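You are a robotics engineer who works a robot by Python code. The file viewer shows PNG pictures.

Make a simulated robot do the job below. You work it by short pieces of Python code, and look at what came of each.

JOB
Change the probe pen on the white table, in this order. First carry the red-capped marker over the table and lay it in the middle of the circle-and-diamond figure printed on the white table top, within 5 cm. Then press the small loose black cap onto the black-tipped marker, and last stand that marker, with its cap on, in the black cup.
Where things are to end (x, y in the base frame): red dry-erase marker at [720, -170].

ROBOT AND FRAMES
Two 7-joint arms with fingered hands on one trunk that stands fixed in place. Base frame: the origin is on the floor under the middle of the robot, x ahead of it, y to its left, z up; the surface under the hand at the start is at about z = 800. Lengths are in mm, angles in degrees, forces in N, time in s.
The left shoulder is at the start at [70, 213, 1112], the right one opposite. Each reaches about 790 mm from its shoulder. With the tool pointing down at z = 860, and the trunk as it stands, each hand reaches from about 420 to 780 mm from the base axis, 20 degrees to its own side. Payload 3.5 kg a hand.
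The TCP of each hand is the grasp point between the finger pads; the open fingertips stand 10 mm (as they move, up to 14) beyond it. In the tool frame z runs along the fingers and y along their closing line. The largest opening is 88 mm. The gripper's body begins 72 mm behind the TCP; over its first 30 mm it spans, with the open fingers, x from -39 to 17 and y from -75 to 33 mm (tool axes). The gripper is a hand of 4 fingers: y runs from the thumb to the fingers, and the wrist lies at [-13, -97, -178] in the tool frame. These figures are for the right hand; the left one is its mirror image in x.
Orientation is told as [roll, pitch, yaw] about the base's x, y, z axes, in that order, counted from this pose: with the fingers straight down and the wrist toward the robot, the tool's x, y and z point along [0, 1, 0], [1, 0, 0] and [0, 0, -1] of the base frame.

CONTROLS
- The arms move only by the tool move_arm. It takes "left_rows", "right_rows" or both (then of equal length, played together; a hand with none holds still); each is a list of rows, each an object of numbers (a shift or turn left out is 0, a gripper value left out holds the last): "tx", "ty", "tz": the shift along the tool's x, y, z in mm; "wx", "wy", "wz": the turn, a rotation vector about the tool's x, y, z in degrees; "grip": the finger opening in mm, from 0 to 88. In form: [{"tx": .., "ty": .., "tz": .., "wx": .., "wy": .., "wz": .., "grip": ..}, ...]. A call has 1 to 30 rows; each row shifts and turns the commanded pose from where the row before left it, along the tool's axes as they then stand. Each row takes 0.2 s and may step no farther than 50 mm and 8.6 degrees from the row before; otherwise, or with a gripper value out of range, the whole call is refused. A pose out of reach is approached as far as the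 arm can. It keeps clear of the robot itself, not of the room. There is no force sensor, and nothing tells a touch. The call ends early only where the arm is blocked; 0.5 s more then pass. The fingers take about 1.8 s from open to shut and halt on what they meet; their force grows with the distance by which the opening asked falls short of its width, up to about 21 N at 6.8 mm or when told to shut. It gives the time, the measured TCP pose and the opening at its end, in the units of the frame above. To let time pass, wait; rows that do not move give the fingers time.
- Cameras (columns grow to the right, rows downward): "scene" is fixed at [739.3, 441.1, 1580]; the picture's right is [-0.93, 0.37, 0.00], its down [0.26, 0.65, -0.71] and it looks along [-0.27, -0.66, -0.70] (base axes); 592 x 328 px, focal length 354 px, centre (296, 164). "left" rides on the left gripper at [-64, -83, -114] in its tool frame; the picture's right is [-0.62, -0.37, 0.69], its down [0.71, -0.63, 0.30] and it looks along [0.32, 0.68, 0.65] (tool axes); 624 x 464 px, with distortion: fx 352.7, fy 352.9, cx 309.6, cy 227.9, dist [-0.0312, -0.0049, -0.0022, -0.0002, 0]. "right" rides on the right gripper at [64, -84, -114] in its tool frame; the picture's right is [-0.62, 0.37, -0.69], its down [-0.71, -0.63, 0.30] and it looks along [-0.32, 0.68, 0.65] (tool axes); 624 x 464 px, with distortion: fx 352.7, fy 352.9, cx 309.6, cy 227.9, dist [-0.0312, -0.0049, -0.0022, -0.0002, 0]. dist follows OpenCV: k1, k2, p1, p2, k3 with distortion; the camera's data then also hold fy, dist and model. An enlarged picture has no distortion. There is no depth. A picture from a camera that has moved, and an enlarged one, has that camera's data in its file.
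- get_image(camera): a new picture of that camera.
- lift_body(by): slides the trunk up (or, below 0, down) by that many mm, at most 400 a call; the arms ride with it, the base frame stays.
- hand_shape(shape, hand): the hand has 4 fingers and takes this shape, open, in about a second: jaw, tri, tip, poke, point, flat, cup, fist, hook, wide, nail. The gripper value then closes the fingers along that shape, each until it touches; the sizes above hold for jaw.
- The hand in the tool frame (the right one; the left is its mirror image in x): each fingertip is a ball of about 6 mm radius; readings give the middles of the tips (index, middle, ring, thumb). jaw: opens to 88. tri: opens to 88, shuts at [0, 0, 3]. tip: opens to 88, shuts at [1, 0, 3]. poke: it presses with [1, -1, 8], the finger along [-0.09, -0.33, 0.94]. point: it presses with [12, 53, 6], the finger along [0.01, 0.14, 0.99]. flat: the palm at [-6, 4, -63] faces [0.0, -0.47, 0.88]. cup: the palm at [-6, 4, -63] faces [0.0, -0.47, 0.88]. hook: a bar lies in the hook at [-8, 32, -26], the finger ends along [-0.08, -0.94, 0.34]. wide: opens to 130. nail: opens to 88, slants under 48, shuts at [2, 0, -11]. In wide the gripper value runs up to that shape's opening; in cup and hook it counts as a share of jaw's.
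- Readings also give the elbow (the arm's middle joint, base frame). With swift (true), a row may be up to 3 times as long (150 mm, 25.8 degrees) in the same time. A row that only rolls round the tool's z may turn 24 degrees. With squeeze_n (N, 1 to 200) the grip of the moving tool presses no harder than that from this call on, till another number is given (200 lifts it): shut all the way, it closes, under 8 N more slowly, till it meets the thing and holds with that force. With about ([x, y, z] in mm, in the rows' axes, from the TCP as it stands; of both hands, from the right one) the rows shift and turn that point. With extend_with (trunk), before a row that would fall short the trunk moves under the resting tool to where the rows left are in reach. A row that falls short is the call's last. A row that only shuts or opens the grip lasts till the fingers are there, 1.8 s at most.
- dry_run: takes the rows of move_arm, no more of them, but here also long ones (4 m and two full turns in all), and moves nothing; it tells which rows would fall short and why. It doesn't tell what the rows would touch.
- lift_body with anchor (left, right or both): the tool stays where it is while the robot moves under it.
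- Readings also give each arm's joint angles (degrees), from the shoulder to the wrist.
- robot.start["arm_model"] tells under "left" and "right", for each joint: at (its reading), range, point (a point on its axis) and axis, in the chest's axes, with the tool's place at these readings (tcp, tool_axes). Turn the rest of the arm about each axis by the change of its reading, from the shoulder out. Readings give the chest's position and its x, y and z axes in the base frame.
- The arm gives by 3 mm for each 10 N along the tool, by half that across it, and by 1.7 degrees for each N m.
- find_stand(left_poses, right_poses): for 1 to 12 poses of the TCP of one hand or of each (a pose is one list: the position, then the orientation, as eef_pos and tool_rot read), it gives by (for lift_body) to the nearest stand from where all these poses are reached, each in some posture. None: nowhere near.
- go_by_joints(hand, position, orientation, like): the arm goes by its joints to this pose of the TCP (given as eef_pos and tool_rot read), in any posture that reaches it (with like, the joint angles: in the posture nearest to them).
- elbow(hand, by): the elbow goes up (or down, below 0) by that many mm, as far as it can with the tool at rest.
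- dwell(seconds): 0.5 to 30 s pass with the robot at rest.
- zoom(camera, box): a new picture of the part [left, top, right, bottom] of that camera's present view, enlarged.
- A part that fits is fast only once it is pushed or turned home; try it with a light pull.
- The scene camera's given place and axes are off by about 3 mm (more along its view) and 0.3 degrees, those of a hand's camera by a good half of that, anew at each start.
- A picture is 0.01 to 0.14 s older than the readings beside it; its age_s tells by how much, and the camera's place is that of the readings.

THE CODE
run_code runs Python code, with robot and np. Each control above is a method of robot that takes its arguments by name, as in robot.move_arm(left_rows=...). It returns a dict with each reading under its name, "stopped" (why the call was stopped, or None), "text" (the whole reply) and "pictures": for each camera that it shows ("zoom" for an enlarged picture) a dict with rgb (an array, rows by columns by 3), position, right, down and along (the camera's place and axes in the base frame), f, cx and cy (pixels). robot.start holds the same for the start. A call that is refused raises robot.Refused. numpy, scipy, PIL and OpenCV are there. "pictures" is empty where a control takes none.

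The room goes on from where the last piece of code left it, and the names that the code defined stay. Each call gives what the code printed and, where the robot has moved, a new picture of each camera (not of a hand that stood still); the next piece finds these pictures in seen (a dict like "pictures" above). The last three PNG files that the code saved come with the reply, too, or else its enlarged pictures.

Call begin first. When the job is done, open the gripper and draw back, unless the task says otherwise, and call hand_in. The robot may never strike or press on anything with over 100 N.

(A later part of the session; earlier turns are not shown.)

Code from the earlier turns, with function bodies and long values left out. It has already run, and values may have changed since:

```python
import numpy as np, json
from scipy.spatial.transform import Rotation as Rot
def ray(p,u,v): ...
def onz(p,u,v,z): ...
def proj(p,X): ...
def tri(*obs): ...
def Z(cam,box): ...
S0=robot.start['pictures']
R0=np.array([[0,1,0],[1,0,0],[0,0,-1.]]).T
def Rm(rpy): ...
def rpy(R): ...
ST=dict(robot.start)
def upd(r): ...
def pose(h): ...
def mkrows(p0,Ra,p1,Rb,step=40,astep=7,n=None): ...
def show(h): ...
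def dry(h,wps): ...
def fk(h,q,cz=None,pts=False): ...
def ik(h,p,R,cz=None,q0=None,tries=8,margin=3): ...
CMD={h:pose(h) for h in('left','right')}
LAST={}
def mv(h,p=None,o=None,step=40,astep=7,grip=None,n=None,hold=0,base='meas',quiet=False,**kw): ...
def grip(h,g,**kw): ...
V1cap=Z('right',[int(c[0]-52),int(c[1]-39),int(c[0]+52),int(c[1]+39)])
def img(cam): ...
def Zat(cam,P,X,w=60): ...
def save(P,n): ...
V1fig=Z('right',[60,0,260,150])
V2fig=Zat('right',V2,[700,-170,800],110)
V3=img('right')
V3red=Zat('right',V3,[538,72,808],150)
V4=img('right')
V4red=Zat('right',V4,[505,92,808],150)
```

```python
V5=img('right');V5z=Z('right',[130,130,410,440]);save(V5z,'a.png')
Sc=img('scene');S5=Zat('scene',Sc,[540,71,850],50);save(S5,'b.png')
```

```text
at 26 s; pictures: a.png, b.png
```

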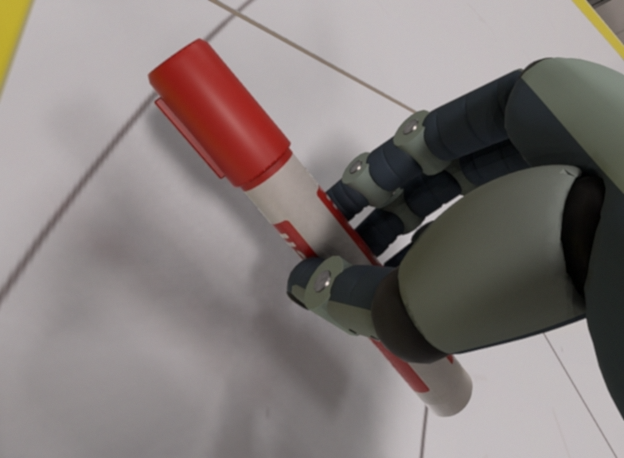

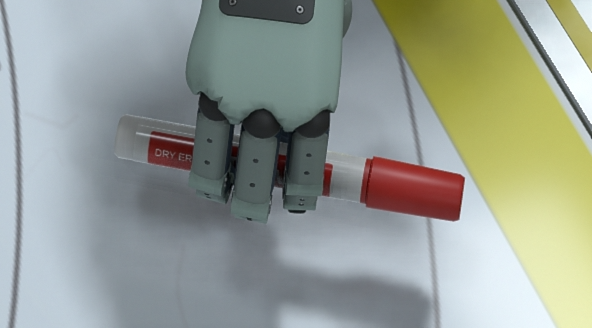

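```python
def totool(h,X):
    p,R=pose(h);return R.T@(np.array(X)-p)
a,e1=tri((V5z,177,60),(S5,463,198));b,e2=tri((V5z,268,172),(S5,366,183));c,e3=tri((V5z,452,396),(S5,117,136))
print(a,e1,b,e2,c,e3,np.linalg.norm(a-c))
print([totool('right',x) for x in(a,b,c)])
# same with known length, hand camera only: assume z of axis
for z in (849,851,853):
    a=onz(V5z,177,60,z);c=onz(V5z,452,396,z);print(z,totool('right',a),totool('right',c),np.linalg.norm(a-c))
```

```text
[486.09 107.17 851.72] [1.4, 1.4] [517.58  86.06 848.82] [0.7, 0.7] [599.23  28.42 844.98] [0.1, 0.1] 138.02266960161936
[array([66.41,  2.54, -0.31]), array([28.57,  0.04,  2.39]), array([-71.03,  -8.65,   5.52])]
849 [67.95  4.82  2.61] [-66.37 -11.3    1.26] 135.28739969063585
851 [67.88  3.22  0.47] [-64.   -12.6   -0.86] 132.8387589722533
853 [67.82  1.63 -1.67] [-61.64 -13.9   -2.97] 130.39011825387078
at 26 s; pictures: none, as the robot has not moved
```

```python
r=mv('right',[542,60,890],[0,-5,59.6],step=20)
r=mv('right',[731,-175,885],[0,-6,5],step=25,astep=5,hold=1)
r=mv('right',[731,-175,832],[0,-6,5],step=15,hold=2)
V6=img('right');Sc=img('scene');S6=Zat('scene',Sc,[715,-170,820],50);save(S6,'b.png')
print(ST['right_fingertips'])
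```

```text
right pos [541.2, 60.4, 890.8] rot [0.2, -5.4, 59.6] open 8.6 q [136.9, -8.8, 17.3, 89.9, -22.2, -12.4, -31.1] elb [286.1, -159.1, 1231.5] chest z 1041.7 t 27.2
   err [-0.8  0.4  0.8] [ 0.45 -0.03  0.02]
right pos [731.6, -175.4, 887.1] rot [-0.6, -6.4, 4.9] open 8.0 q [120.3, 0.7, 5.1, 58.1, 1.9, -18.7, -6.3] elb [338.2, -215.1, 1167.6] chest z 1041.7 t 30.5
   err [ 0.6 -0.4  2.1] [-0.56 -0.45 -0.16]
right pos [729.4, -173.7, 831.6] rot [0.2, -5.6, 4.9] open 8.2 q [113.9, 0.8, 5.2, 56.7, 1.2, -14.6, -6.3] elb [352.8, -214.5, 1132.0] chest z 1041.7 t 32.1
   err [-1.6  1.3 -0.4] [ 0.16  0.42 -0.08]
[[4.4, 9.5, 4.1], [-9.3, 9.5, 3.3], [-23.4, 8.4, 0.2], [-0.1, -16.3, 2.3]]
at 32 s; pictures: scene, right, b.png
```

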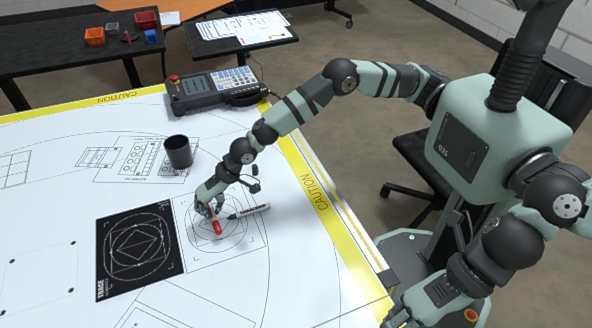

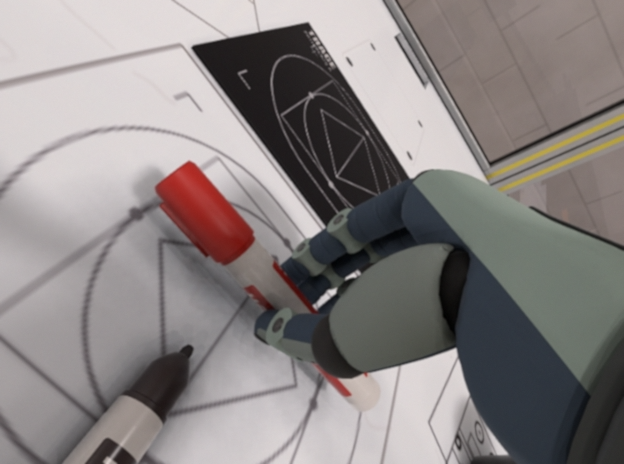

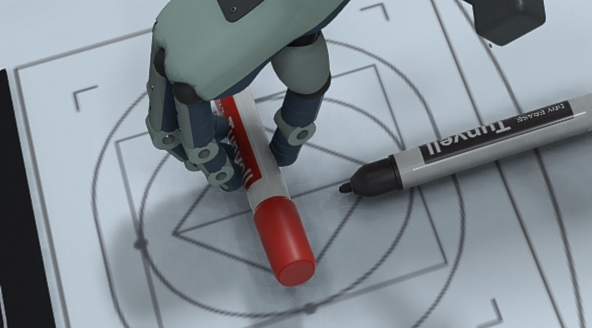

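```python
print('table z',tri((V6,136,213),(V2fig,329,29)),tri((V6,162,239),(V2fig,341,73)),tri((V6,296,386),(V1fig,461,402)),'tip',tri((V6,190,346),(V2fig,314,195),(V1fig,268,260)))
r=mv('right',[729.5,-174,818],None,step=7,hold=2)
r=mv('right',[729.5,-174,812.5],None,step=3,hold=2)
save(Zat('scene',Sc,[715,-170,820],50),'a.png')
grip('right',22);grip('right',32)
r=mv('right',[729.5,-174,840],None,step=7,hold=0)
r=mv('right',[690,-174,900],None,step=25,hold=2)
V7=img('right');S7=Zat('scene',Sc,[690,-170,810],60);save(S7,'b.png')
```

```text
table z (array([ 724.65, -108.88,  796.28]), [0.4, 0.4]) (array([ 724.6 , -124.22,  797.05]), [0.1, 0.1]) (array([ 720.2 , -220.05,  802.54]), [0.7, 0.7]) tip (array([ 693.92, -161.66,  809.78]), [1.1, 0.7, 0.9])
right pos [731.2, -175.1, 818.2] rot [0.2, -5.6, 4.9] open 8.2 q [111.9, 0.9, 5.2, 55.6, 1.0, -13.7, -6.4] elb [355.9, -217.7, 1124.3] chest z 1041.7 t 32.9
   err [ 1.7 -1.1  0.2] [0. 0. 0.]
right pos [727.3, -173.9, 812.9] rot [0.2, -5.6, 4.9] open 8.4 q [112.0, 0.8, 5.2, 56.8, 1.1, -12.6, -6.3] elb [353.1, -213.0, 1128.6] chest z 1041.7 t 34.0
   err [-2.2  0.1  0.4] [0. 0. 0.]
right open 20.5 tips [[5.4, 18.3, 3.8], [-9.2, 17.5, 3.6], [-22.7, 17.1, -0.1], [-0.2, -18.4, 3.1]] pos [727.3, -173.9, 812.7] [0.2, -5.6, 4.9] None
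right open 31.9 tips [[5.1, 22.0, 3.0], [-8.6, 21.6, 4.4], [-23.5, 21.4, 0.4], [0.4, -22.8, 3.2]] pos [727.3, -173.9, 812.8] [0.2, -5.6, 4.9] None
right pos [731.0, -174.6, 840.8] rot [0.2, -5.6, 4.9] open 32.0 q [114.5, 0.9, 5.2, 56.3, 1.2, -15.7, -6.3] elb [349.6, -215.1, 1139.9] chest z 1041.7 t 37.5
   err [ 1.5 -0.6  0.8] [0. 0. 0.]
right pos [687.7, -172.5, 897.0] rot [0.2, -5.6, 4.9] open 32.0 q [129.9, 1.5, 5.5, 74.6, 1.9, -12.7, -5.6] elb [316.9, -219.5, 1210.2] chest z 1041.6 t 38.8
   err [-2.3  1.5 -3. ] [0. 0. 0.]
at 39 s; pictures: scene, right, a.png, b.png
```

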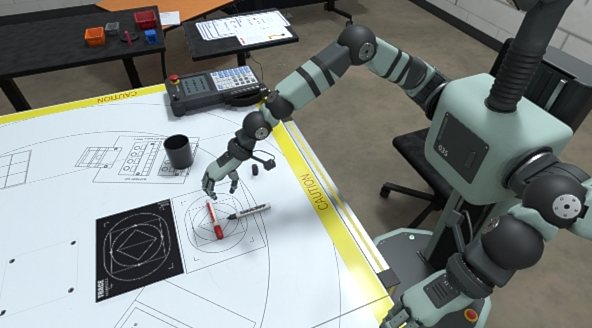

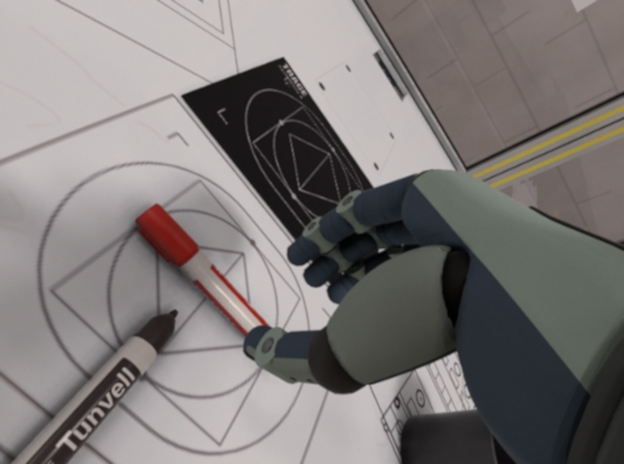

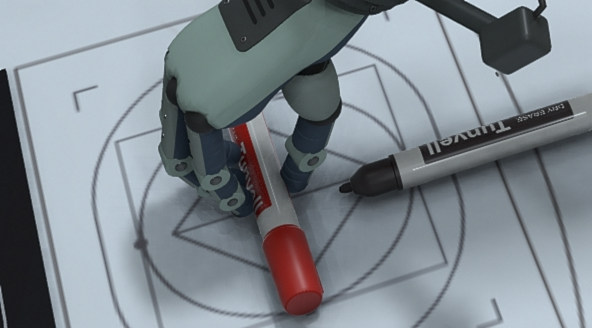

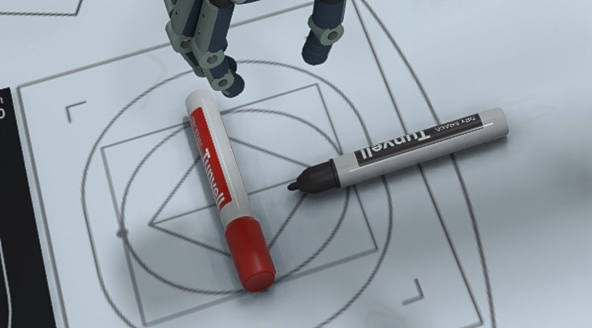

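```python
a=onz(V7,148,212,810.5);print('red cap end',a,'scene',onz(S7,259,281,810.5),onz(S7,197,94,809.5))
p,R,P=fk('right',ST['right_joint angles'],pts=True)
print(np.array(P))
Sc=img('scene');Sw=Zat('scene',Sc,P[5],60);save(Sw,'a.png');print([proj(Sw,x) for x in P[3:]],Sw['f']/((P[5]-Sw['position'])@Sw['along']))
def Rt(rp,ax,ang): return Rm(rp)@Rot.from_euler(ax,ang,degrees=True).as_matrix()
for x,l in ((605,0),(605,5),(615,8)):
    Rb=Rm([0,-l,0])@R0.T@Rm([0,0,90]);print(x,l,rpy(Rb))
    dry('right',[([x,-160,880],Rb),([x,-160,812],Rb),([x,-160,880],Rb),([540,25,880],[0,0,0]),([540,25,812],[0,0,0])])
dry('left',[([540,-12,900],[0,0,0]),([540,-12,812],[0,0,0]),([540,-12,930],[0,0,0]),([540,-12,930],[-90,0,20]),([540,-12,872],[-90,0,20])])
print('table edge',onz(Sc,409,327,800),onz(Sc,300,135,800),onz(Sc,378,268,800),onz(Sc,398,276,800))
```

```text
red cap end [ 724.24 -106.59  810.5 ] scene [ 727.34 -107.14  810.5 ] [ 731.06 -244.8   809.5 ]
[[  70.04 -146.03 1041.72]
 [  70.05 -213.53 1041.77]
 [ 137.94 -215.82 1098.5 ]
 [ 314.88 -218.49 1208.96]
 [ 513.34 -201.13 1107.61]
 [ 572.81 -197.37 1066.6 ]
 [ 610.05 -193.9  1026.25]]
[array([ 792. , -232.6]), array([409.68,  61.79]), array([297.04, 165.24]), array([231.59, 253.36])] 2.109946735910381
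605 0 [ 0.  0. 90.]
every row is in reach
right fingertips at the last pose, as now bent (base frame): [[563.0, 29.0, 811.0], [563.0, 15.0, 810.0], [563.0, 1.0, 814.0], [518.0, 24.0, 811.0]]
605 5 [-5.  0. 90.]
every row is in reach
right fingertips at the last pose, as now bent (base frame): [[563.0, 29.0, 811.0], [563.0, 15.0, 810.0], [563.0, 1.0, 814.0], [518.0, 24.0, 811.0]]
615 8 [-8.  0. 90.]
every row is in reach
right fingertips at the last pose, as now bent (base frame): [[563.0, 29.0, 811.0], [563.0, 15.0, 810.0], [563.0, 1.0, 814.0], [518.0, 24.0, 811.0]]
every row is in reach
left fingertips at the last pose, as now bent (base frame): [[587.0, 1.0, 878.0], [588.0, 1.0, 864.0], [587.0, 4.0, 850.0], [493.0, -31.0, 872.0]]
table edge [404.63 257.62 800.  ] [ 377.83 -421.35  800.  ] [393.21 112.66 800.  ] [360.05 148.52 800.  ]
at 39 s; pictures: scene, a.png
```

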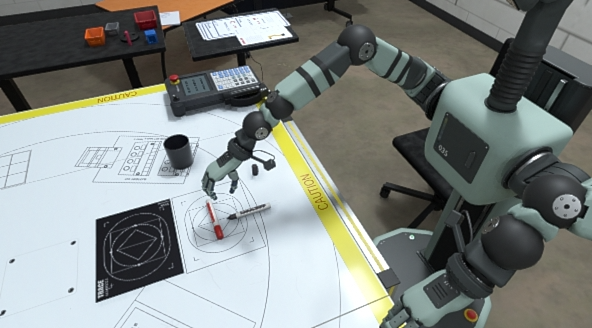

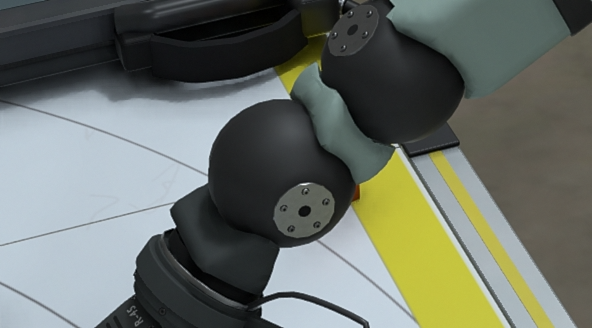

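```python
r=mv('right',[610,-165,900],[0,0,50],step=25,astep=6,grip=42)
r=mv('right',[606,-160,845],[-3,0,90],step=15,astep=6,hold=2)
V8=img('right');V8z=Zat('right',V8,[600,-160,810],150);save(V8z,'a.png')
```

```text
right pos [612.0, -168.1, 902.5] rot [-0.2, -0.2, 50.1] open 42.5 q [133.2, 11.0, 0.4, 78.5, -27.5, -30.4, -40.3] elb [299.4, -267.8, 1217.5] chest z 1041.7 t 40.7
   err [ 2.  -3.1  2.5] [ 0.02 -0.28  0.1 ]
right pos [604.8, -158.1, 843.6] rot [-2.8, 0.0, 90.1] open 42.5 q [111.7, 14.7, 8.0, 51.5, -46.2, -55.5, -61.6] elb [347.6, -283.4, 1121.2] chest z 1041.7 t 42.8
   err [-1.2  1.9 -1.4] [-0.   0.2  0.1]
at 43 s; pictures: scene, right, a.png
```

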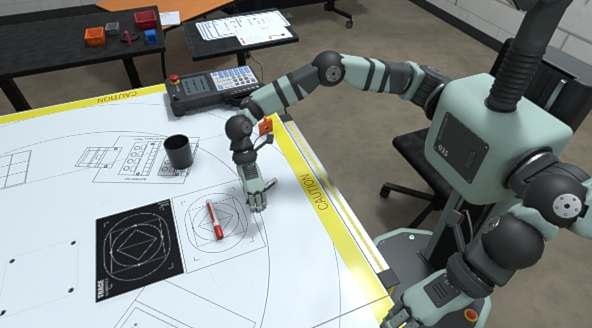

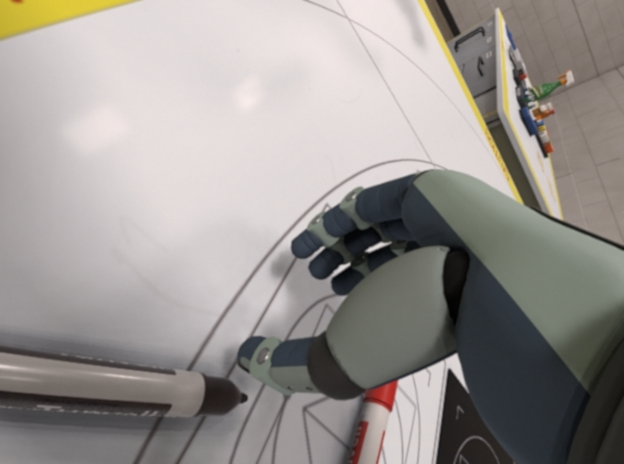

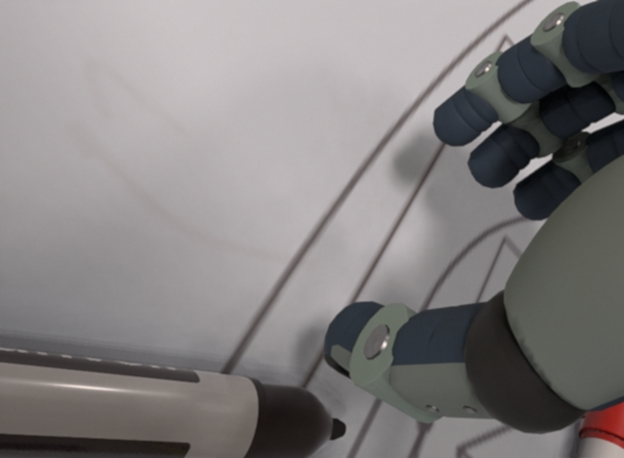

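```python
Sc=img('scene');S8=Z('scene',[200,140,320,240]);save(S8,'a.png')
print(onz(V8,246,398,809.5),onz(V8,203,395,809.5),onz(V8,5,378,809.5), V8['position'])
print(r['text'])
```

```text
[ 633.92 -192.04  809.5 ] [ 613.55 -202.6   809.5 ] [ 551.35 -234.91  809.5 ] [ 535.  -242.8  956.2]
time: 42.8
left_eef_pos: [479.3, 300.0, 1010.4]
left_tool_rot: [-0.1, 0.1, 0.0]
left_opening: 87.7
left_shape: jaw
left_fingertips: [[-5.6, 47.6, 2.5], [9.2, 50.1, 2.6], [22.4, 50.3, 0.0], [0.3, -49.5, 1.1]]
left_joint angles: [158.8, 55.1, 46.4, 112.9, 68.1, -9.8, -37.2]
left_elbow: [156.0, 443.2, 1205.5]
right_eef_pos: [604.8, -158.1, 843.6]
right_tool_rot: [-2.8, 0.0, 90.1]
right_opening: 42.5
right_shape: jaw
right_fingertips: [[5.3, 26.9, 2.9], [-8.8, 26.7, 3.0], [-22.3, 26.5, 0.1], [0.1, -28.3, 2.8]]
right_joint angles: [111.7, 14.7, 8.0, 51.5, -46.2, -55.5, -61.6]
right_elbow: [347.6, -283.4, 1121.2]
right joints allow a turn about the tool's z of: [160.0, -30.0]
trunk travel left (down, up): [-605.0, 235.0]
chest position: [3.8, -0.1, 1041.7]
chest axes: [[1.0, 0.0, -0.0032], [0.0, 1.0, -0.0006], [0.0032, 0.0006, 1.0]]
at 43 s; pictures: a.png
```

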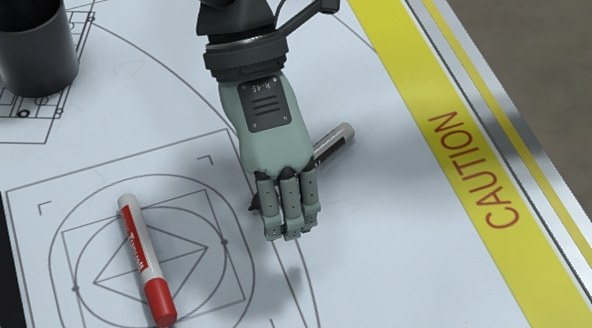

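```python
r=mv('right',[605,-158,920],None,step=20,hold=2)
r=mv('right',[560,-200,940],[0,0,60],step=20,hold=2)
V9=img('right')
r=upd(robot.dwell(seconds=2))
V9b=img('right');print('diff',np.abs(V9['rgb'].astype(float)-V9b['rgb']).mean())
Sc=img('scene');S9=Z('scene',[150,110,330,260]);save(S9,'a.png')
```

```text
right pos [605.6, -158.8, 921.6] rot [-2.7, 0.0, 90.0] open 42.5 q [118.6, 16.5, 12.6, 50.5, -45.9, -64.3, -56.4] elb [333.3, -286.7, 1155.3] chest z 1041.7 t 44.2
   err [ 0.6 -0.8  1.6] [-0.   0.1 -0.1]
right pos [560.1, -201.1, 940.1] rot [-0.1, -0.3, 59.9] open 42.5 q [142.4, 14.3, -7.2, 85.8, -37.7, -37.1, -47.1] elb [265.5, -288.4, 1250.6] chest z 1041.7 t 45.9
   err [ 0.1 -1.1  0.1] [ 0.21 -0.24 -0.1 ]
diff 14.241623379015621
at 48 s; pictures: scene, right, a.png
```

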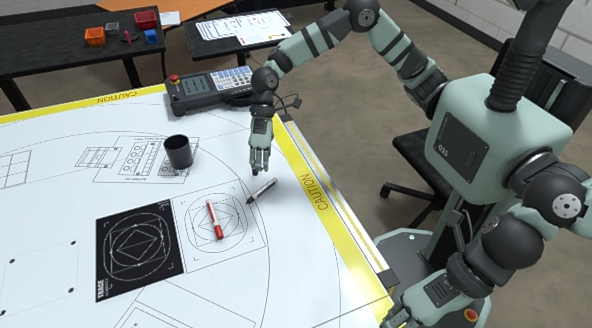

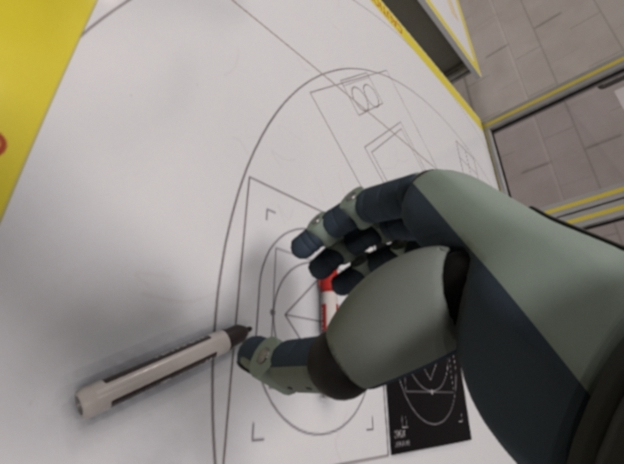

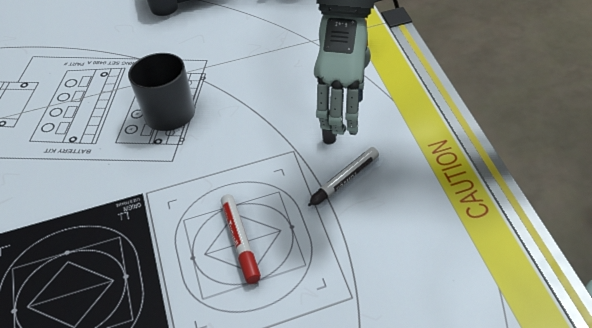

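```python
V9z=Z('right',[60,300,280,440]);save(V9z,'a.png')
for P in (V9,V9b): print(onz(P,251,329,809.5),onz(P,82,402,809.5))
print(onz(S9,309,205,809.5),onz(S9,376,152,809.5))
```

```text
[ 631.26 -192.19  809.5 ] [ 520.64 -246.7   809.5 ]
[ 631.06 -192.11  809.5 ] [ 520.42 -246.81  809.5 ]
[ 635.68 -191.2   809.5 ] [ 525.32 -246.31  809.5 ]
at 48 s; pictures: a.png
```

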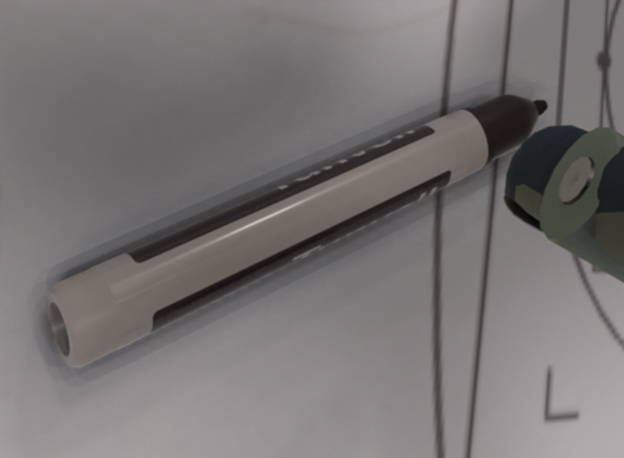

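```python
u=np.array([np.cos(np.radians(26.3)),np.sin(np.radians(26.3)),0]);tail=np.array([521.3,-246.7,0])
for s in (35,45):
  g=tail+u*s;print(g)
  for o in ([0,0,116.3],[-5,0,116.3]):
    dry('right',[([g[0],g[1],890],o),([g[0],g[1],812],o),([g[0],g[1],890],o),([540,25,880],[0,0,0]),([540,25,812],[0,0,0])])
    print(ik('right',g+[0,0,812],Rm(o),tries=1))
```

```text
[ 552.68 -231.19    0.  ]
every row is in reach
right fingertips at the last pose, as now bent (base frame): [[567.0, 31.0, 807.0], [567.0, 17.0, 807.0], [567.0, 3.0, 810.0], [512.0, 26.0, 807.0]]
(np.float64(6.015246215844958e-07), array([ 98.98,  22.92,  19.44,  37.56, -57.3 , -84.73, -74.54]))
every row is in reach
right fingertips at the last pose, as now bent (base frame): [[567.0, 32.0, 807.0], [567.0, 18.0, 807.0], [567.0, 4.0, 810.0], [512.0, 26.0, 807.0]]
(np.float64(6.6064324421536735e-09), array([108.79,  23.4 ,  10.71,  53.42, -44.78, -72.57, -92.39]))
[ 561.64 -226.76    0.  ]
every row is in reach
right fingertips at the last pose, as now bent (base frame): [[567.0, 32.0, 807.0], [567.0, 18.0, 807.0], [567.0, 4.0, 810.0], [512.0, 26.0, 807.0]]
(np.float64(29.31272673720689), array([115.14,  17.73,  -0.3 ,  62.85, -46.73, -61.4 , -90.75]))
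every row is in reach
right fingertips at the last pose, as now bent (base frame): [[567.0, 32.0, 807.0], [567.0, 18.0, 807.0], [567.0, 4.0, 810.0], [512.0, 26.0, 807.0]]
(np.float64(24.026357155198305), array([116.11,  18.46,  -1.56,  64.96, -47.85, -57.73, -93.94]))
at 48 s; pictures: scene
```

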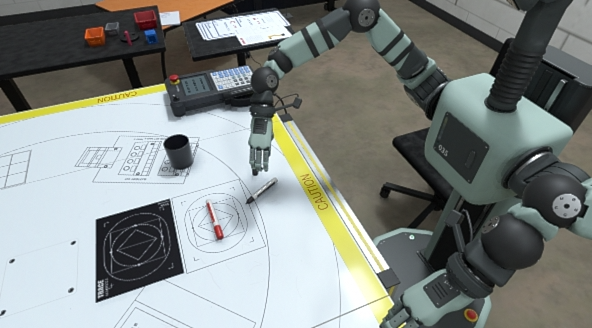

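```python
def mv(h,p=None,o=None,step=40,astep=7,grip=None,n=None,hold=0,k=0.5,quiet=False,**kw):
    pm,Rme=pose(h);pc,Rc=CMD[h]
    p0=pc+k*(pm-pc);Ra=Rot.from_rotvec(k*Rot.from_matrix(Rme@Rc.T).as_rotvec()).as_matrix()@Rc
    p1=pc if p is None else np.array(p,float)
    Rb=Rc if o is None else (Rm(o) if np.ndim(o)==1 else np.array(o))
    rows=mkrows(p0,Ra,p1,Rb,step,astep,n)
    if grip is not None: rows[0]['grip']=float(grip)
    rows+= [dict(tx=0.) for _ in range(hold)]
    ok=True
    while rows:
        r=upd(robot.move_arm(**{h+'_rows':rows[:30]},**kw));rows=rows[30:]
        LAST.update(r['pictures'])
        if r['stopped']: print('STOPPED',r['stopped']);ok=False;break
    CMD[h]=(p1,Rb) if ok else pose(h)
    a,B=pose(h)
    if not quiet: show(h);print('   err',a-p1,np.degrees(Rot.from_matrix(B@Rb.T).as_rotvec()))
    if not ok: raise RuntimeError(r['text'])
    return r
CMD['left']=pose('left')
g=tail+u*36
r=mv('right',[g[0],g[1],900],[-3,0,116.3],step=15,astep=5,hold=1)
r=mv('right',[g[0],g[1],856],None,step=11,hold=2)
V10=img('right');V10z=Zat('right',V10,g+[0,0,810],150);save(V10z,'a.png')
print(proj(V10z,tail+[0,0,809.5]),proj(V10z,tail+u*60+[0,0,809.5]))
```

```text
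right pos [554.0, -231.4, 897.4] rot [-3.1, -0.3, 116.1] open 42.5 q [113.2, 25.7, 19.2, 47.7, -54.5, -86.3, -74.2] elb [328.1, -331.8, 1120.1] chest z 1041.5 t 50.9
   err [ 0.43 -0.65 -2.6 ] [ 0.31  0.04 -0.2 ]
right pos [554.4, -231.2, 856.1] rot [-3.2, 0.2, 116.2] open 42.5 q [109.3, 24.1, 14.1, 47.1, -57.2, -80.3, -76.1] elb [333.4, -325.2, 1105.4] chest z 1041.5 t 52.2
   err [ 0.83 -0.45  0.1 ] [-0.09 -0.27 -0.1 ]
[218.22 127.26] [377.11 282.36]
at 52 s; pictures: scene, right, a.png
```

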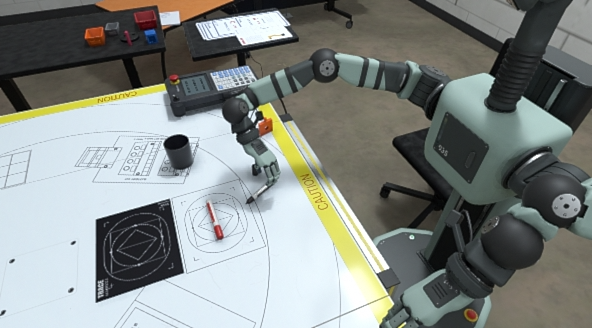

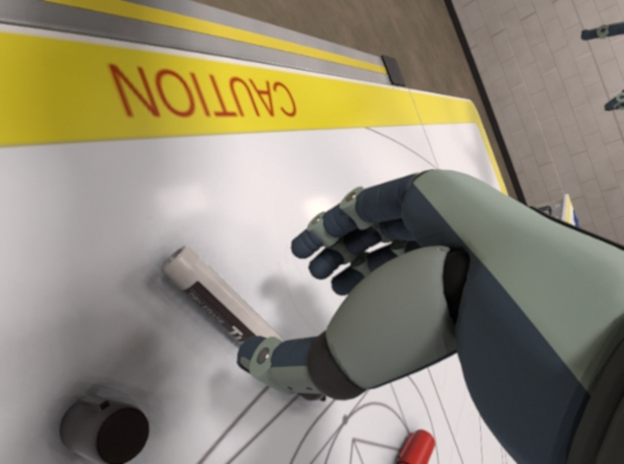

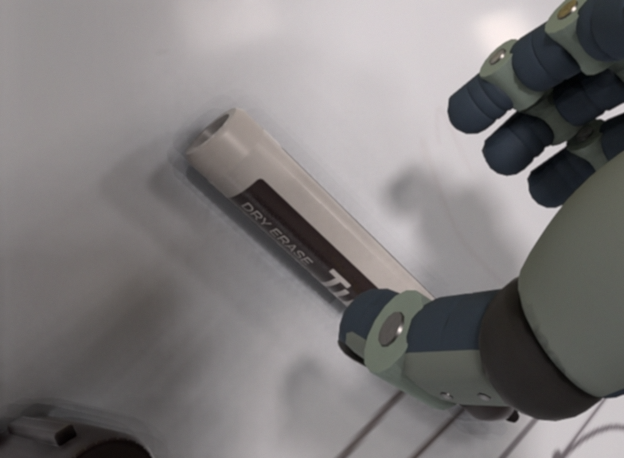

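```python
V10cap=Z('right',[40,374,160,464]);save(V10cap,'a.png');save(V1cap,'b.png')
print(onz(V10z,213,129,809.5),onz(V10z,517,419,809.5))
r=mv('right',[g[0]-0.5,g[1]+0.3,820],None,step=12,hold=1)
r=mv('right',[g[0]-0.5,g[1]+0.3,812],None,step=4,hold=2)
grip('right',0,squeeze_n=12)
r=mv('right',[g[0]-0.5,g[1]+0.3,845],None,step=8)
r=mv('right',[g[0]-0.5,g[1]+10,885],None,step=15,hold=1)
print(ST['right_fingertips'])
```

```text
[ 521.29 -248.1   809.5 ] [ 635.3  -190.37  809.5 ]
right pos [550.9, -229.6, 820.0] rot [-3.1, 0.1, 116.7] open 42.5 q [105.8, 22.7, 10.6, 46.6, -58.7, -75.9, -78.1] elb [340.9, -320.5, 1089.2] chest z 1041.5 t 54.0
   err [-2.17  0.85  0.  ] [-0.04 -0.13  0.4 ]
right pos [553.9, -229.1, 811.4] rot [-2.9, 0.1, 116.0] open 42.5 q [104.3, 22.8, 11.3, 45.3, -57.8, -75.9, -78.7] elb [343.9, -323.0, 1080.8] chest z 1041.5 t 55.1
   err [ 0.83  1.35 -0.6 ] [-0.13  0.05 -0.3 ]
right open 12.2 tips [[4.7, 10.8, 3.2], [-8.8, 10.9, 3.6], [-22.8, 10.5, 0.1], [0.2, -14.2, 2.1]] pos [553.8, -229.0, 811.5] [-3.0, 0.2, 116.2] None
right pos [554.2, -230.4, 844.4] rot [-3.1, 0.2, 116.1] open 10.0 q [108.3, 23.8, 13.0, 47.1, -57.4, -79.0, -76.8] elb [335.6, -328.8, 1100.6] chest z 1041.5 t 58.2
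   err [ 1.13  0.05 -0.6 ] [-0.14 -0.18 -0.2 ]
right pos [553.0, -220.9, 884.9] rot [-3.1, 0.2, 116.1] open 10.0 q [113.1, 23.9, 15.7, 49.3, -56.2, -82.2, -73.9] elb [331.0, -325.1, 1122.4] chest z 1041.5 t 59.4
   err [-0.07 -0.15 -0.1 ] [-0.14 -0.18 -0.2 ]
[[6.6, 12.0, 4.0], [-8.8, 10.9, 3.6], [-23.1, 9.3, -0.3], [1.1, -13.1, 2.9]]
at 59 s; pictures: scene, right, a.png, b.png
```

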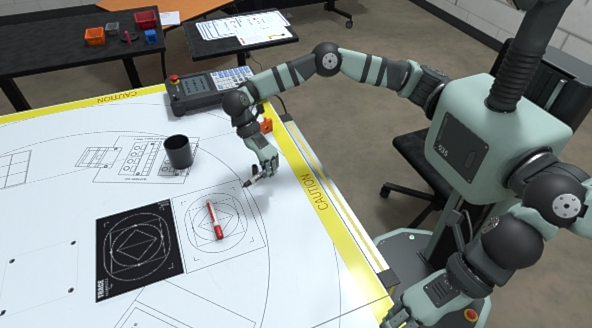

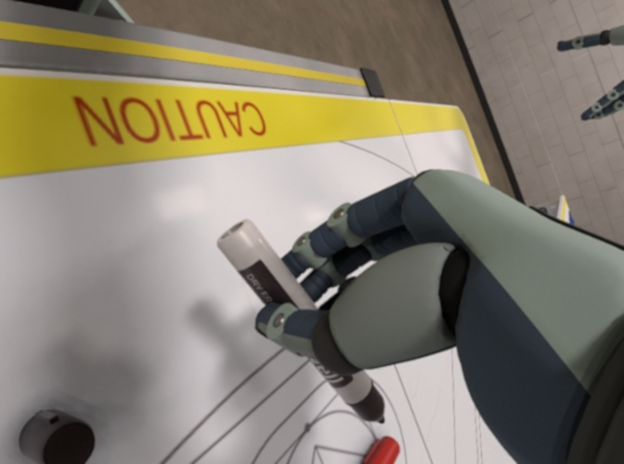

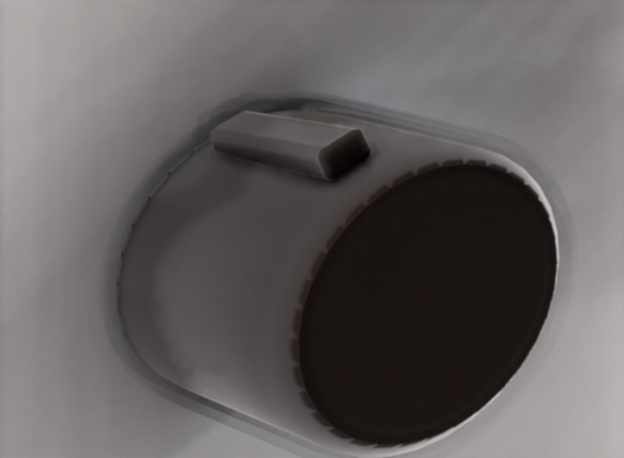

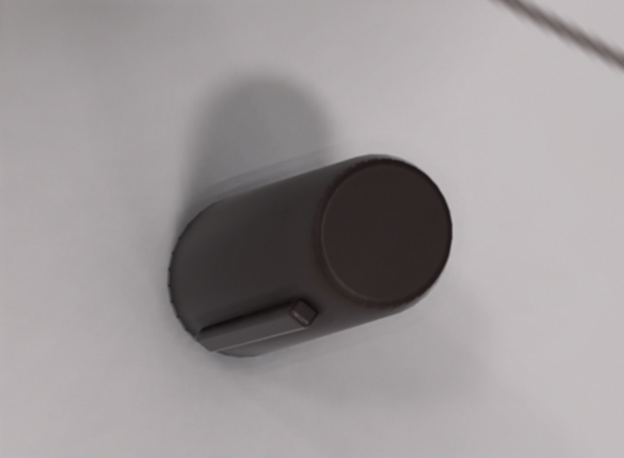

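```python
print('cap top',tri((V10cap,428,303),(V1cap,386,232)),'clip',tri((V10cap,345,153),(V1cap,303,314)))
r=mv('right',[545,-80,890],[0,0,60],step=20,astep=6)
r=mv('right',[540,25,880],[0,0,0],step=20,astep=6)
r=mv('right',[540,25,830],[0,0,0],step=13,hold=2)
V11=img('right');V11z=Z('right',[170,190,440,440]);save(V11z,'a.png')
S11=Zat('scene',Sc,[540,0,830],50);save(S11,'b.png')
```

```text
cap top (array([ 571.26, -302.55,  833.3 ]), [1.3, 1.3]) clip (array([ 560.67, -302.3 ,  827.14]), [1.3, 1.3])
right pos [544.5, -79.3, 888.9] rot [0.3, 0.0, 60.1] open 10.0 q [139.2, 0.0, 0.2, 94.1, -34.0, -20.6, -40.6] elb [285.9, -214.2, 1248.4] chest z 1041.6 t 62.0
   err [-0.5  0.7 -1.1] [0.15 0.26 0.1 ]
right pos [539.5, 25.7, 879.2] rot [0.0, 0.3, 0.1] open 10.3 q [140.7, -14.7, 36.0, 95.5, 31.8, -8.6, 18.0] elb [265.4, -121.0, 1245.6] chest z 1042.9 t 65.4
   err [-0.5  0.7 -0.8] [-0.   0.3  0.1]
right pos [539.0, 25.1, 832.1] rot [0.0, 0.3, 0.1] open 10.9 q [132.1, -13.9, 37.6, 94.8, 36.1, -1.1, 16.7] elb [294.1, -126.1, 1214.1] chest z 1042.8 t 66.9
   err [-1.   0.1  2.1] [-0.   0.3  0.1]
at 67 s; pictures: scene, right, a.png, b.png
```

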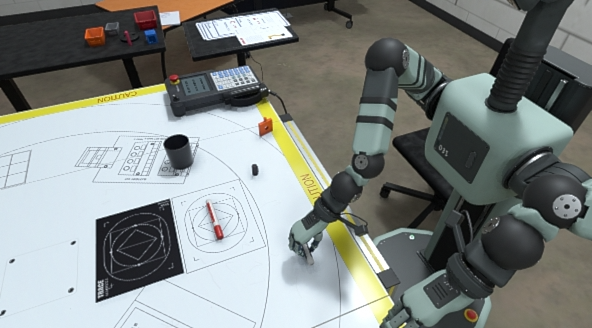

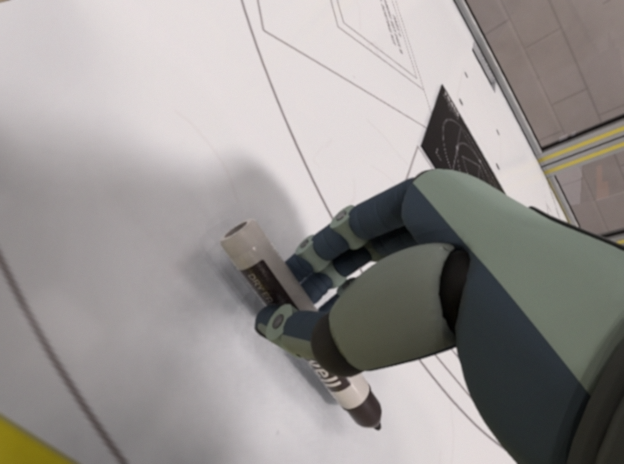

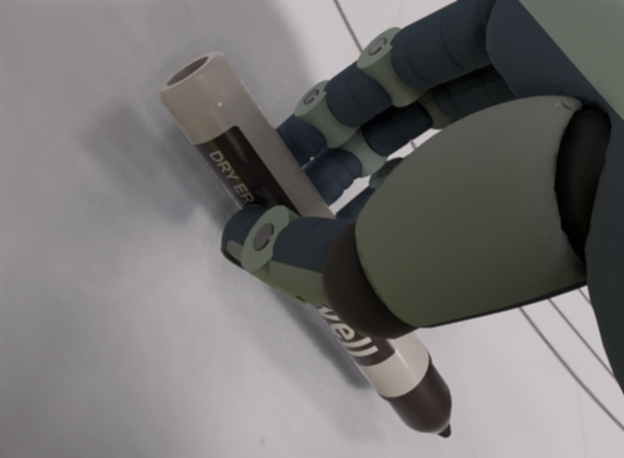

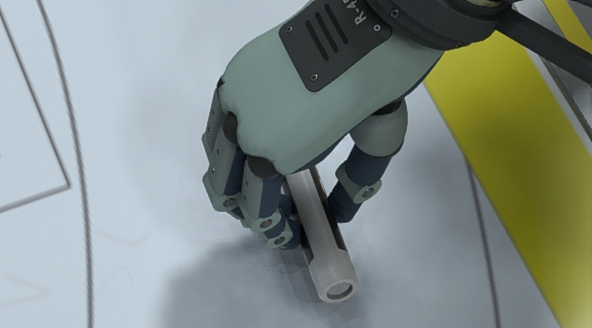

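```python
a,e=tri((V11z,188,71),(S11,340,290));print(a,e,totool('right',a))
o,d=ray(V11z,449,436)
ts=np.linspace(100,300,2001);X=o+ts[:,None]*d;i=np.argmin(np.abs(np.linalg.norm(X-a,axis=1)[500:]-123.5))+500;print(X[i],totool('right',X[i]))
r=mv('right',[540,25,818],None,step=4,hold=1)
r=mv('right',[540,25,811.5],None,step=2.2,hold=2)
grip('right',14,squeeze_n=3);grip('right',22);grip('right',40)
r=mv('right',[540,25,845],None,step=9)
r=mv('right',[530,0,910],None,step=25,hold=2)
V12=img('right')
```

```text
[545.37  59.37 828.82] [2.3, 2.3] [34.26  6.44  3.24]
[525.66 -62.46 823.93] [-87.54 -13.45   8.24]
right pos [540.1, 23.1, 818.3] rot [0.2, -0.3, 0.3] open 10.9 q [128.4, -12.2, 39.9, 94.4, 39.5, 2.5, 15.0] elb [308.6, -133.6, 1201.7] chest z 1041.8 t 68.1
   err [ 0.1 -1.9  0.3] [ 0.2 -0.3  0.3]
right pos [541.8, 25.2, 812.5] rot [-0.2, -0.1, -0.2] open 11.0 q [127.6, -12.9, 39.6, 93.7, 39.8, 2.6, 15.5] elb [306.4, -130.7, 1198.3] chest z 1041.8 t 69.4
   err [1.8 0.2 1. ] [-0.2 -0.1 -0.2]
right open 13.5 tips [[4.8, 13.5, 3.9], [-8.5, 12.2, 2.9], [-23.0, 10.6, 0.3], [0.6, -16.2, 3.4]] pos [541.8, 25.2, 812.4] [-0.1, -0.1, -0.3] None
right open 21.7 tips [[6.3, 17.0, 2.7], [-8.6, 17.1, 3.5], [-22.8, 17.2, 0.4], [-0.1, -18.4, 3.2]] pos [541.7, 25.2, 812.1] [0.1, -0.3, -0.3] None
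right open 38.8 tips [[6.2, 26.8, 3.7], [-8.5, 25.2, 3.0], [-22.9, 26.2, -0.7], [0.4, -25.9, 2.6]] pos [541.8, 25.2, 812.2] [0.1, -0.3, -0.3] None
right pos [540.1, 25.5, 844.9] rot [0.0, 0.1, 0.0] open 39.2 q [132.0, -11.5, 41.5, 94.5, 40.4, -1.4, 14.5] elb [296.2, -134.3, 1219.4] chest z 1041.8 t 73.2
   err [ 0.1  0.5 -0.1] [0.  0.1 0. ]
right pos [529.6, -0.5, 909.0] rot [0.0, 0.1, 0.0] open 39.2 q [141.8, -4.9, 43.5, 100.2, 40.9, -7.1, 12.0] elb [266.0, -168.0, 1261.8] chest z 1041.8 t 74.6
   err [-0.4 -0.5 -1. ] [0.  0.1 0. ]
at 75 s; pictures: scene, right
```

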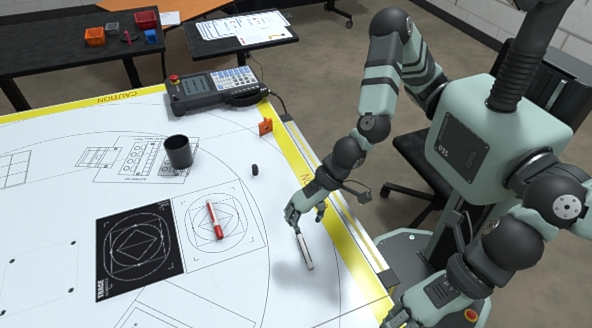

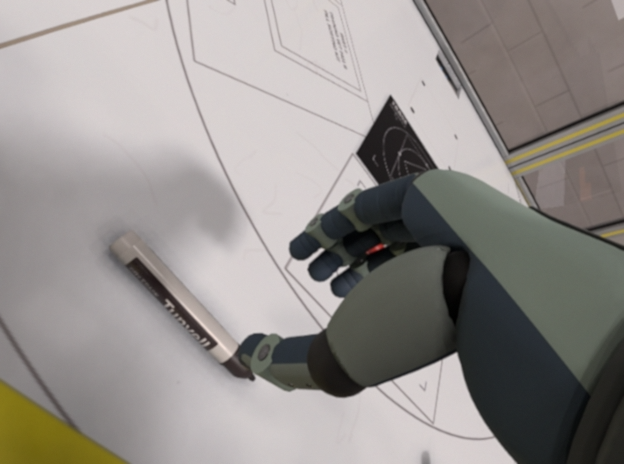

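```python
tl=onz(V12,120,240,809.5);tp=onz(V12,254,379,809.5);print(tl,tp,np.linalg.norm(tl-tp))
r=mv('right',[540,-300,950],[0,0,20],step=30)
uu=(tp-tl)/np.linalg.norm(tp-tl);yawL=np.degrees(np.arctan2(uu[1],uu[0]))+90;g=tl+uu*72;print(g,yawL)
r=mv('left',[g[0],g[1],930],[0,0,yawL],step=30,grip=42)
r=mv('left',[g[0],g[1],860],None,step=18,hold=2)
L1=img('left');L1z=Zat('left',L1,g,160);save(L1z,'a.png')
print(proj(L1z,tl),proj(L1z,tp))
```

```text
[541.17  61.92 809.5 ] [530.46 -63.19 809.5 ] 125.5689097185774
right pos [541.6, -299.7, 949.7] rot [0.0, 0.1, 20.2] open 39.2 q [156.4, 39.1, 12.6, 101.5, 21.0, -20.8, -50.3] elb [190.1, -395.7, 1243.9] chest z 1041.3 t 77.4
   err [ 1.6  0.3 -0.3] [-0.03  0.09  0.2 ]
[535.03  -9.82 809.5 ] -4.8942018157476355
left pos [534.5, -12.4, 931.2] rot [0.1, -0.3, -4.9] open 41.4 q [132.6, 3.8, 60.2, 95.3, 57.4, -2.5, -3.0] elb [295.9, 208.0, 1233.0] chest z 1041.2 t 80.6
   err [-0.53 -2.58  1.2 ] [ 0.07 -0.31 -0.01]
left pos [535.1, -8.8, 859.1] rot [0.2, -0.2, -4.9] open 41.4 q [125.2, 2.2, 55.7, 97.6, 53.2, 6.6, -0.2] elb [322.1, 199.5, 1196.0] chest z 1041.2 t 81.8
   err [ 0.07  1.02 -0.9 ] [ 0.18 -0.22 -0.01]
[147.65 372.54] [455.88  87.96]
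at 82 s; pictures: scene, right, left, a.png
```

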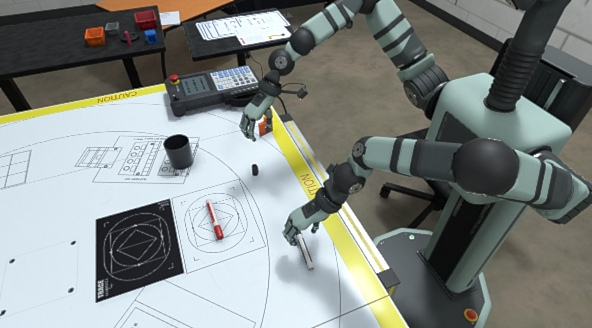

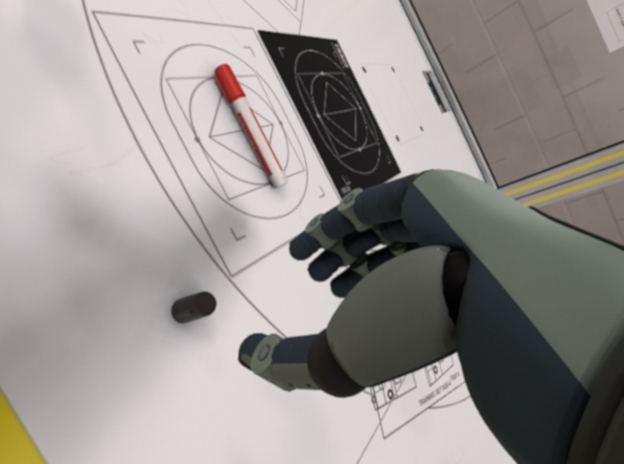

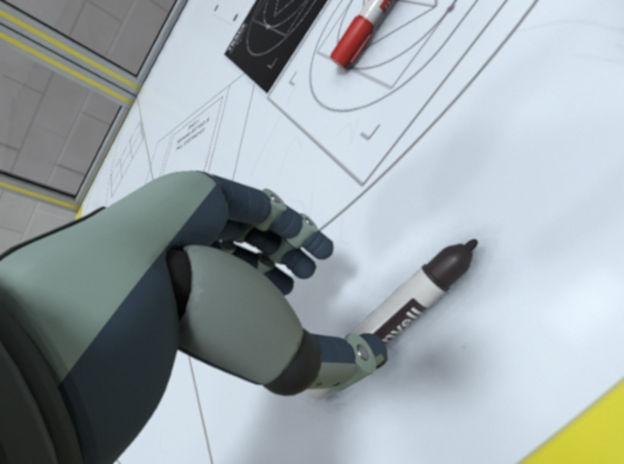

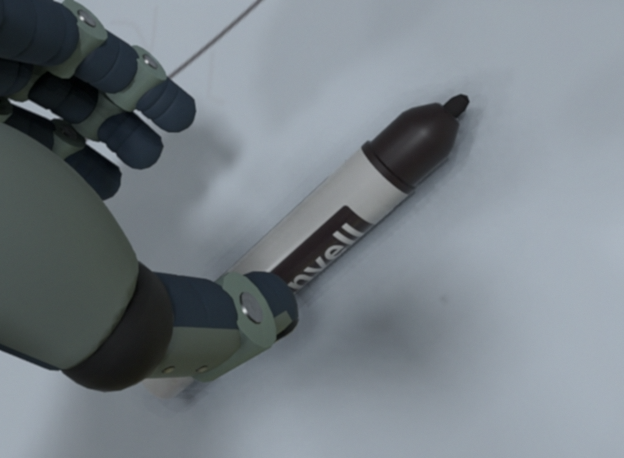

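```python
a=onz(L1z,466,98,809.5);b=onz(L1z,386,171,809.5);c=onz(L1z,165,385,809.5)
print(a,b,c,np.linalg.norm(a-b),np.degrees(np.arctan2(*(a-c)[[1,0]])))
print('dia white',np.linalg.norm(onz(L1z,360,150,809.5)-onz(L1z,409,194,809.5)),'neck',np.linalg.norm(onz(L1z,377,136,809.5)-onz(L1z,422,179,809.5)))
print('nib z check',tri((L1z,466,98),(V12,254,379)))
```

```text
[526.71 -62.8  809.5 ] [528.99 -35.95 809.5 ] [534.02  57.95 809.5 ] 26.949264663699985 -93.46113776722751
dia white 18.140171700342183 neck 16.932649958473267
nib z check (array([529.  , -63.02, 808.65]), [1.7, 1.7])
at 82 s; pictures: none, as the robot has not moved
```

```python
r=mv('left',[532,-8,820],[0,0,-4],step=13,hold=1)
r=mv('left',[532,-8,810.5],None,step=3.2,hold=2)
grip('left',0,squeeze_n=18)
r=mv('left',[532,-8,843],None,step=8)
r=mv('left',[532,-8,925],None,step=20,hold=2)
print(ST['left_fingertips'])
L2=img('left');L2z=Z('left',[230,150,510,440]);save(L2z,'a.png')
```

```text
left pos [533.6, -6.1, 820.0] rot [-0.1, 0.0, -3.9] open 41.4 q [120.9, 1.0, 53.2, 97.8, 51.5, 11.1, 2.0] elb [331.5, 196.1, 1176.7] chest z 1041.2 t 83.0
   err [1.6 1.9 0. ] [-0.1   0.01  0.1 ]
left pos [532.5, -7.9, 810.8] rot [-0.2, 0.0, -3.9] open 41.4 q [119.6, 0.3, 52.6, 97.4, 51.0, 12.2, 2.2] elb [333.2, 190.5, 1170.3] chest z 1041.2 t 84.1
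   err [0.5 0.1 0.3] [-0.2   0.01  0.1 ]
left open 10.7 tips [[-4.7, 11.6, 4.0], [9.3, 10.1, 3.5], [23.0, 8.9, 0.1], [-0.6, -12.6, 3.0]] pos [532.6, -7.8, 810.8] [-0.2, 0.1, -3.9] None
left pos [530.6, -7.9, 842.4] rot [0.3, -0.1, -3.8] open 9.3 q [123.6, 1.5, 55.2, 98.2, 53.7, 8.4, 1.7] elb [325.4, 197.8, 1191.7] chest z 1041.1 t 87.2
   err [-1.4  0.1 -0.6] [ 0.29 -0.12  0.2 ]
left pos [532.8, -6.3, 926.0] rot [0.3, -0.1, -3.8] open 9.2 q [133.2, 3.4, 59.1, 96.0, 57.0, -2.9, -1.4] elb [296.4, 208.1, 1232.0] chest z 1041.1 t 88.7
   err [0.8 1.7 1. ] [ 0.29 -0.12  0.2 ]
[[-5.1, 11.7, 3.5], [10.3, 12.2, 3.1], [23.9, 9.1, -0.3], [-1.4, -11.8, 3.4]]
at 89 s; pictures: scene, left, a.png
```

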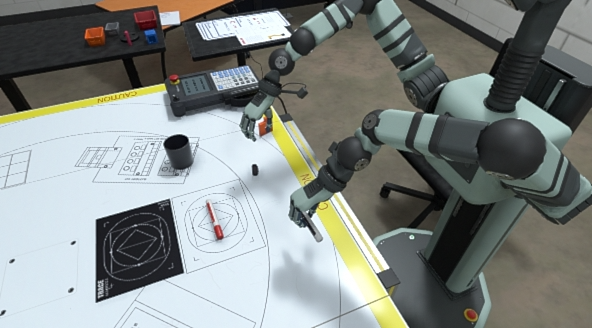

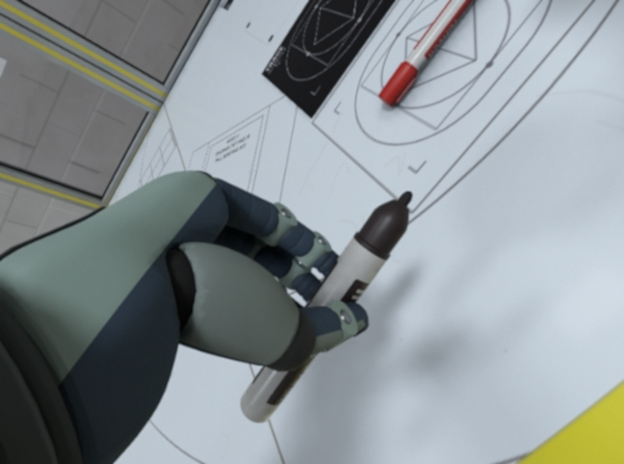

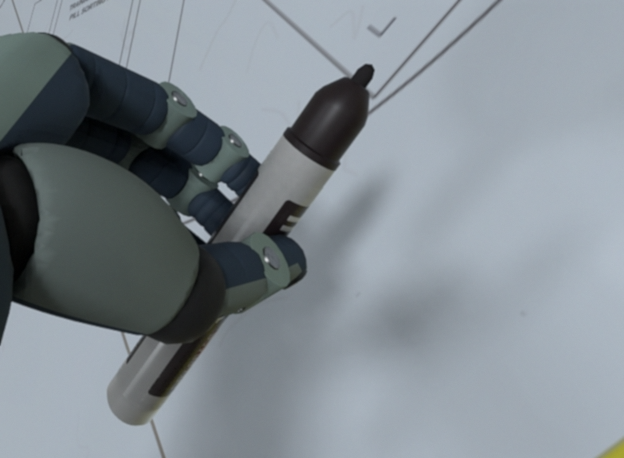

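```python
dry('left',[([550,-30,940],[-90,0,20]),([550,-30,870],[-90,0,20])])
r=mv('left',[545,-20,945],[-45,0,8],step=20,astep=5)
r=mv('left',[550,-30,945],[-90,0,20],step=20,astep=5,hold=2)
p,R,P=fk('left',ST['left_joint angles'],pts=True);print(np.array(P))
```

```text
every row is in reach
left fingertips at the last pose, as now bent (base frame): [[562.0, -31.0, 875.0], [561.0, -31.0, 860.0], [558.0, -29.0, 846.0], [539.0, -39.0, 871.0]]
left pos [544.7, -19.1, 945.9] rot [-45.1, 0.2, 7.7] open 8.8 q [120.7, 30.0, 64.7, 111.1, 32.4, 18.7, 13.0] elb [309.5, 337.1, 1168.0] chest z 1042.2 t 91.2
   err [-0.3  0.9  0.9] [-0.13  0.18 -0.3 ]
left pos [550.3, -32.1, 944.3] rot [-90.2, -0.1, 20.0] open 9.6 q [88.4, 35.5, 62.2, 115.1, -38.5, 42.4, -17.9] elb [324.3, 364.2, 1018.6] chest z 1039.2 t 94.2
   err [ 0.3 -2.1 -0.7] [-0.15 -0.16 -0.  ]
[[  70.16  144.77 1039.33]
 [  70.23  212.27 1039.35]
 [ 142.26  263.66 1037.32]
 [ 324.91  362.71 1018.76]
 [ 376.17  169.92  917.98]
 [ 395.52  101.96  933.36]
 [ 441.66   71.98  933.66]]
at 94 s; pictures: scene, left
```

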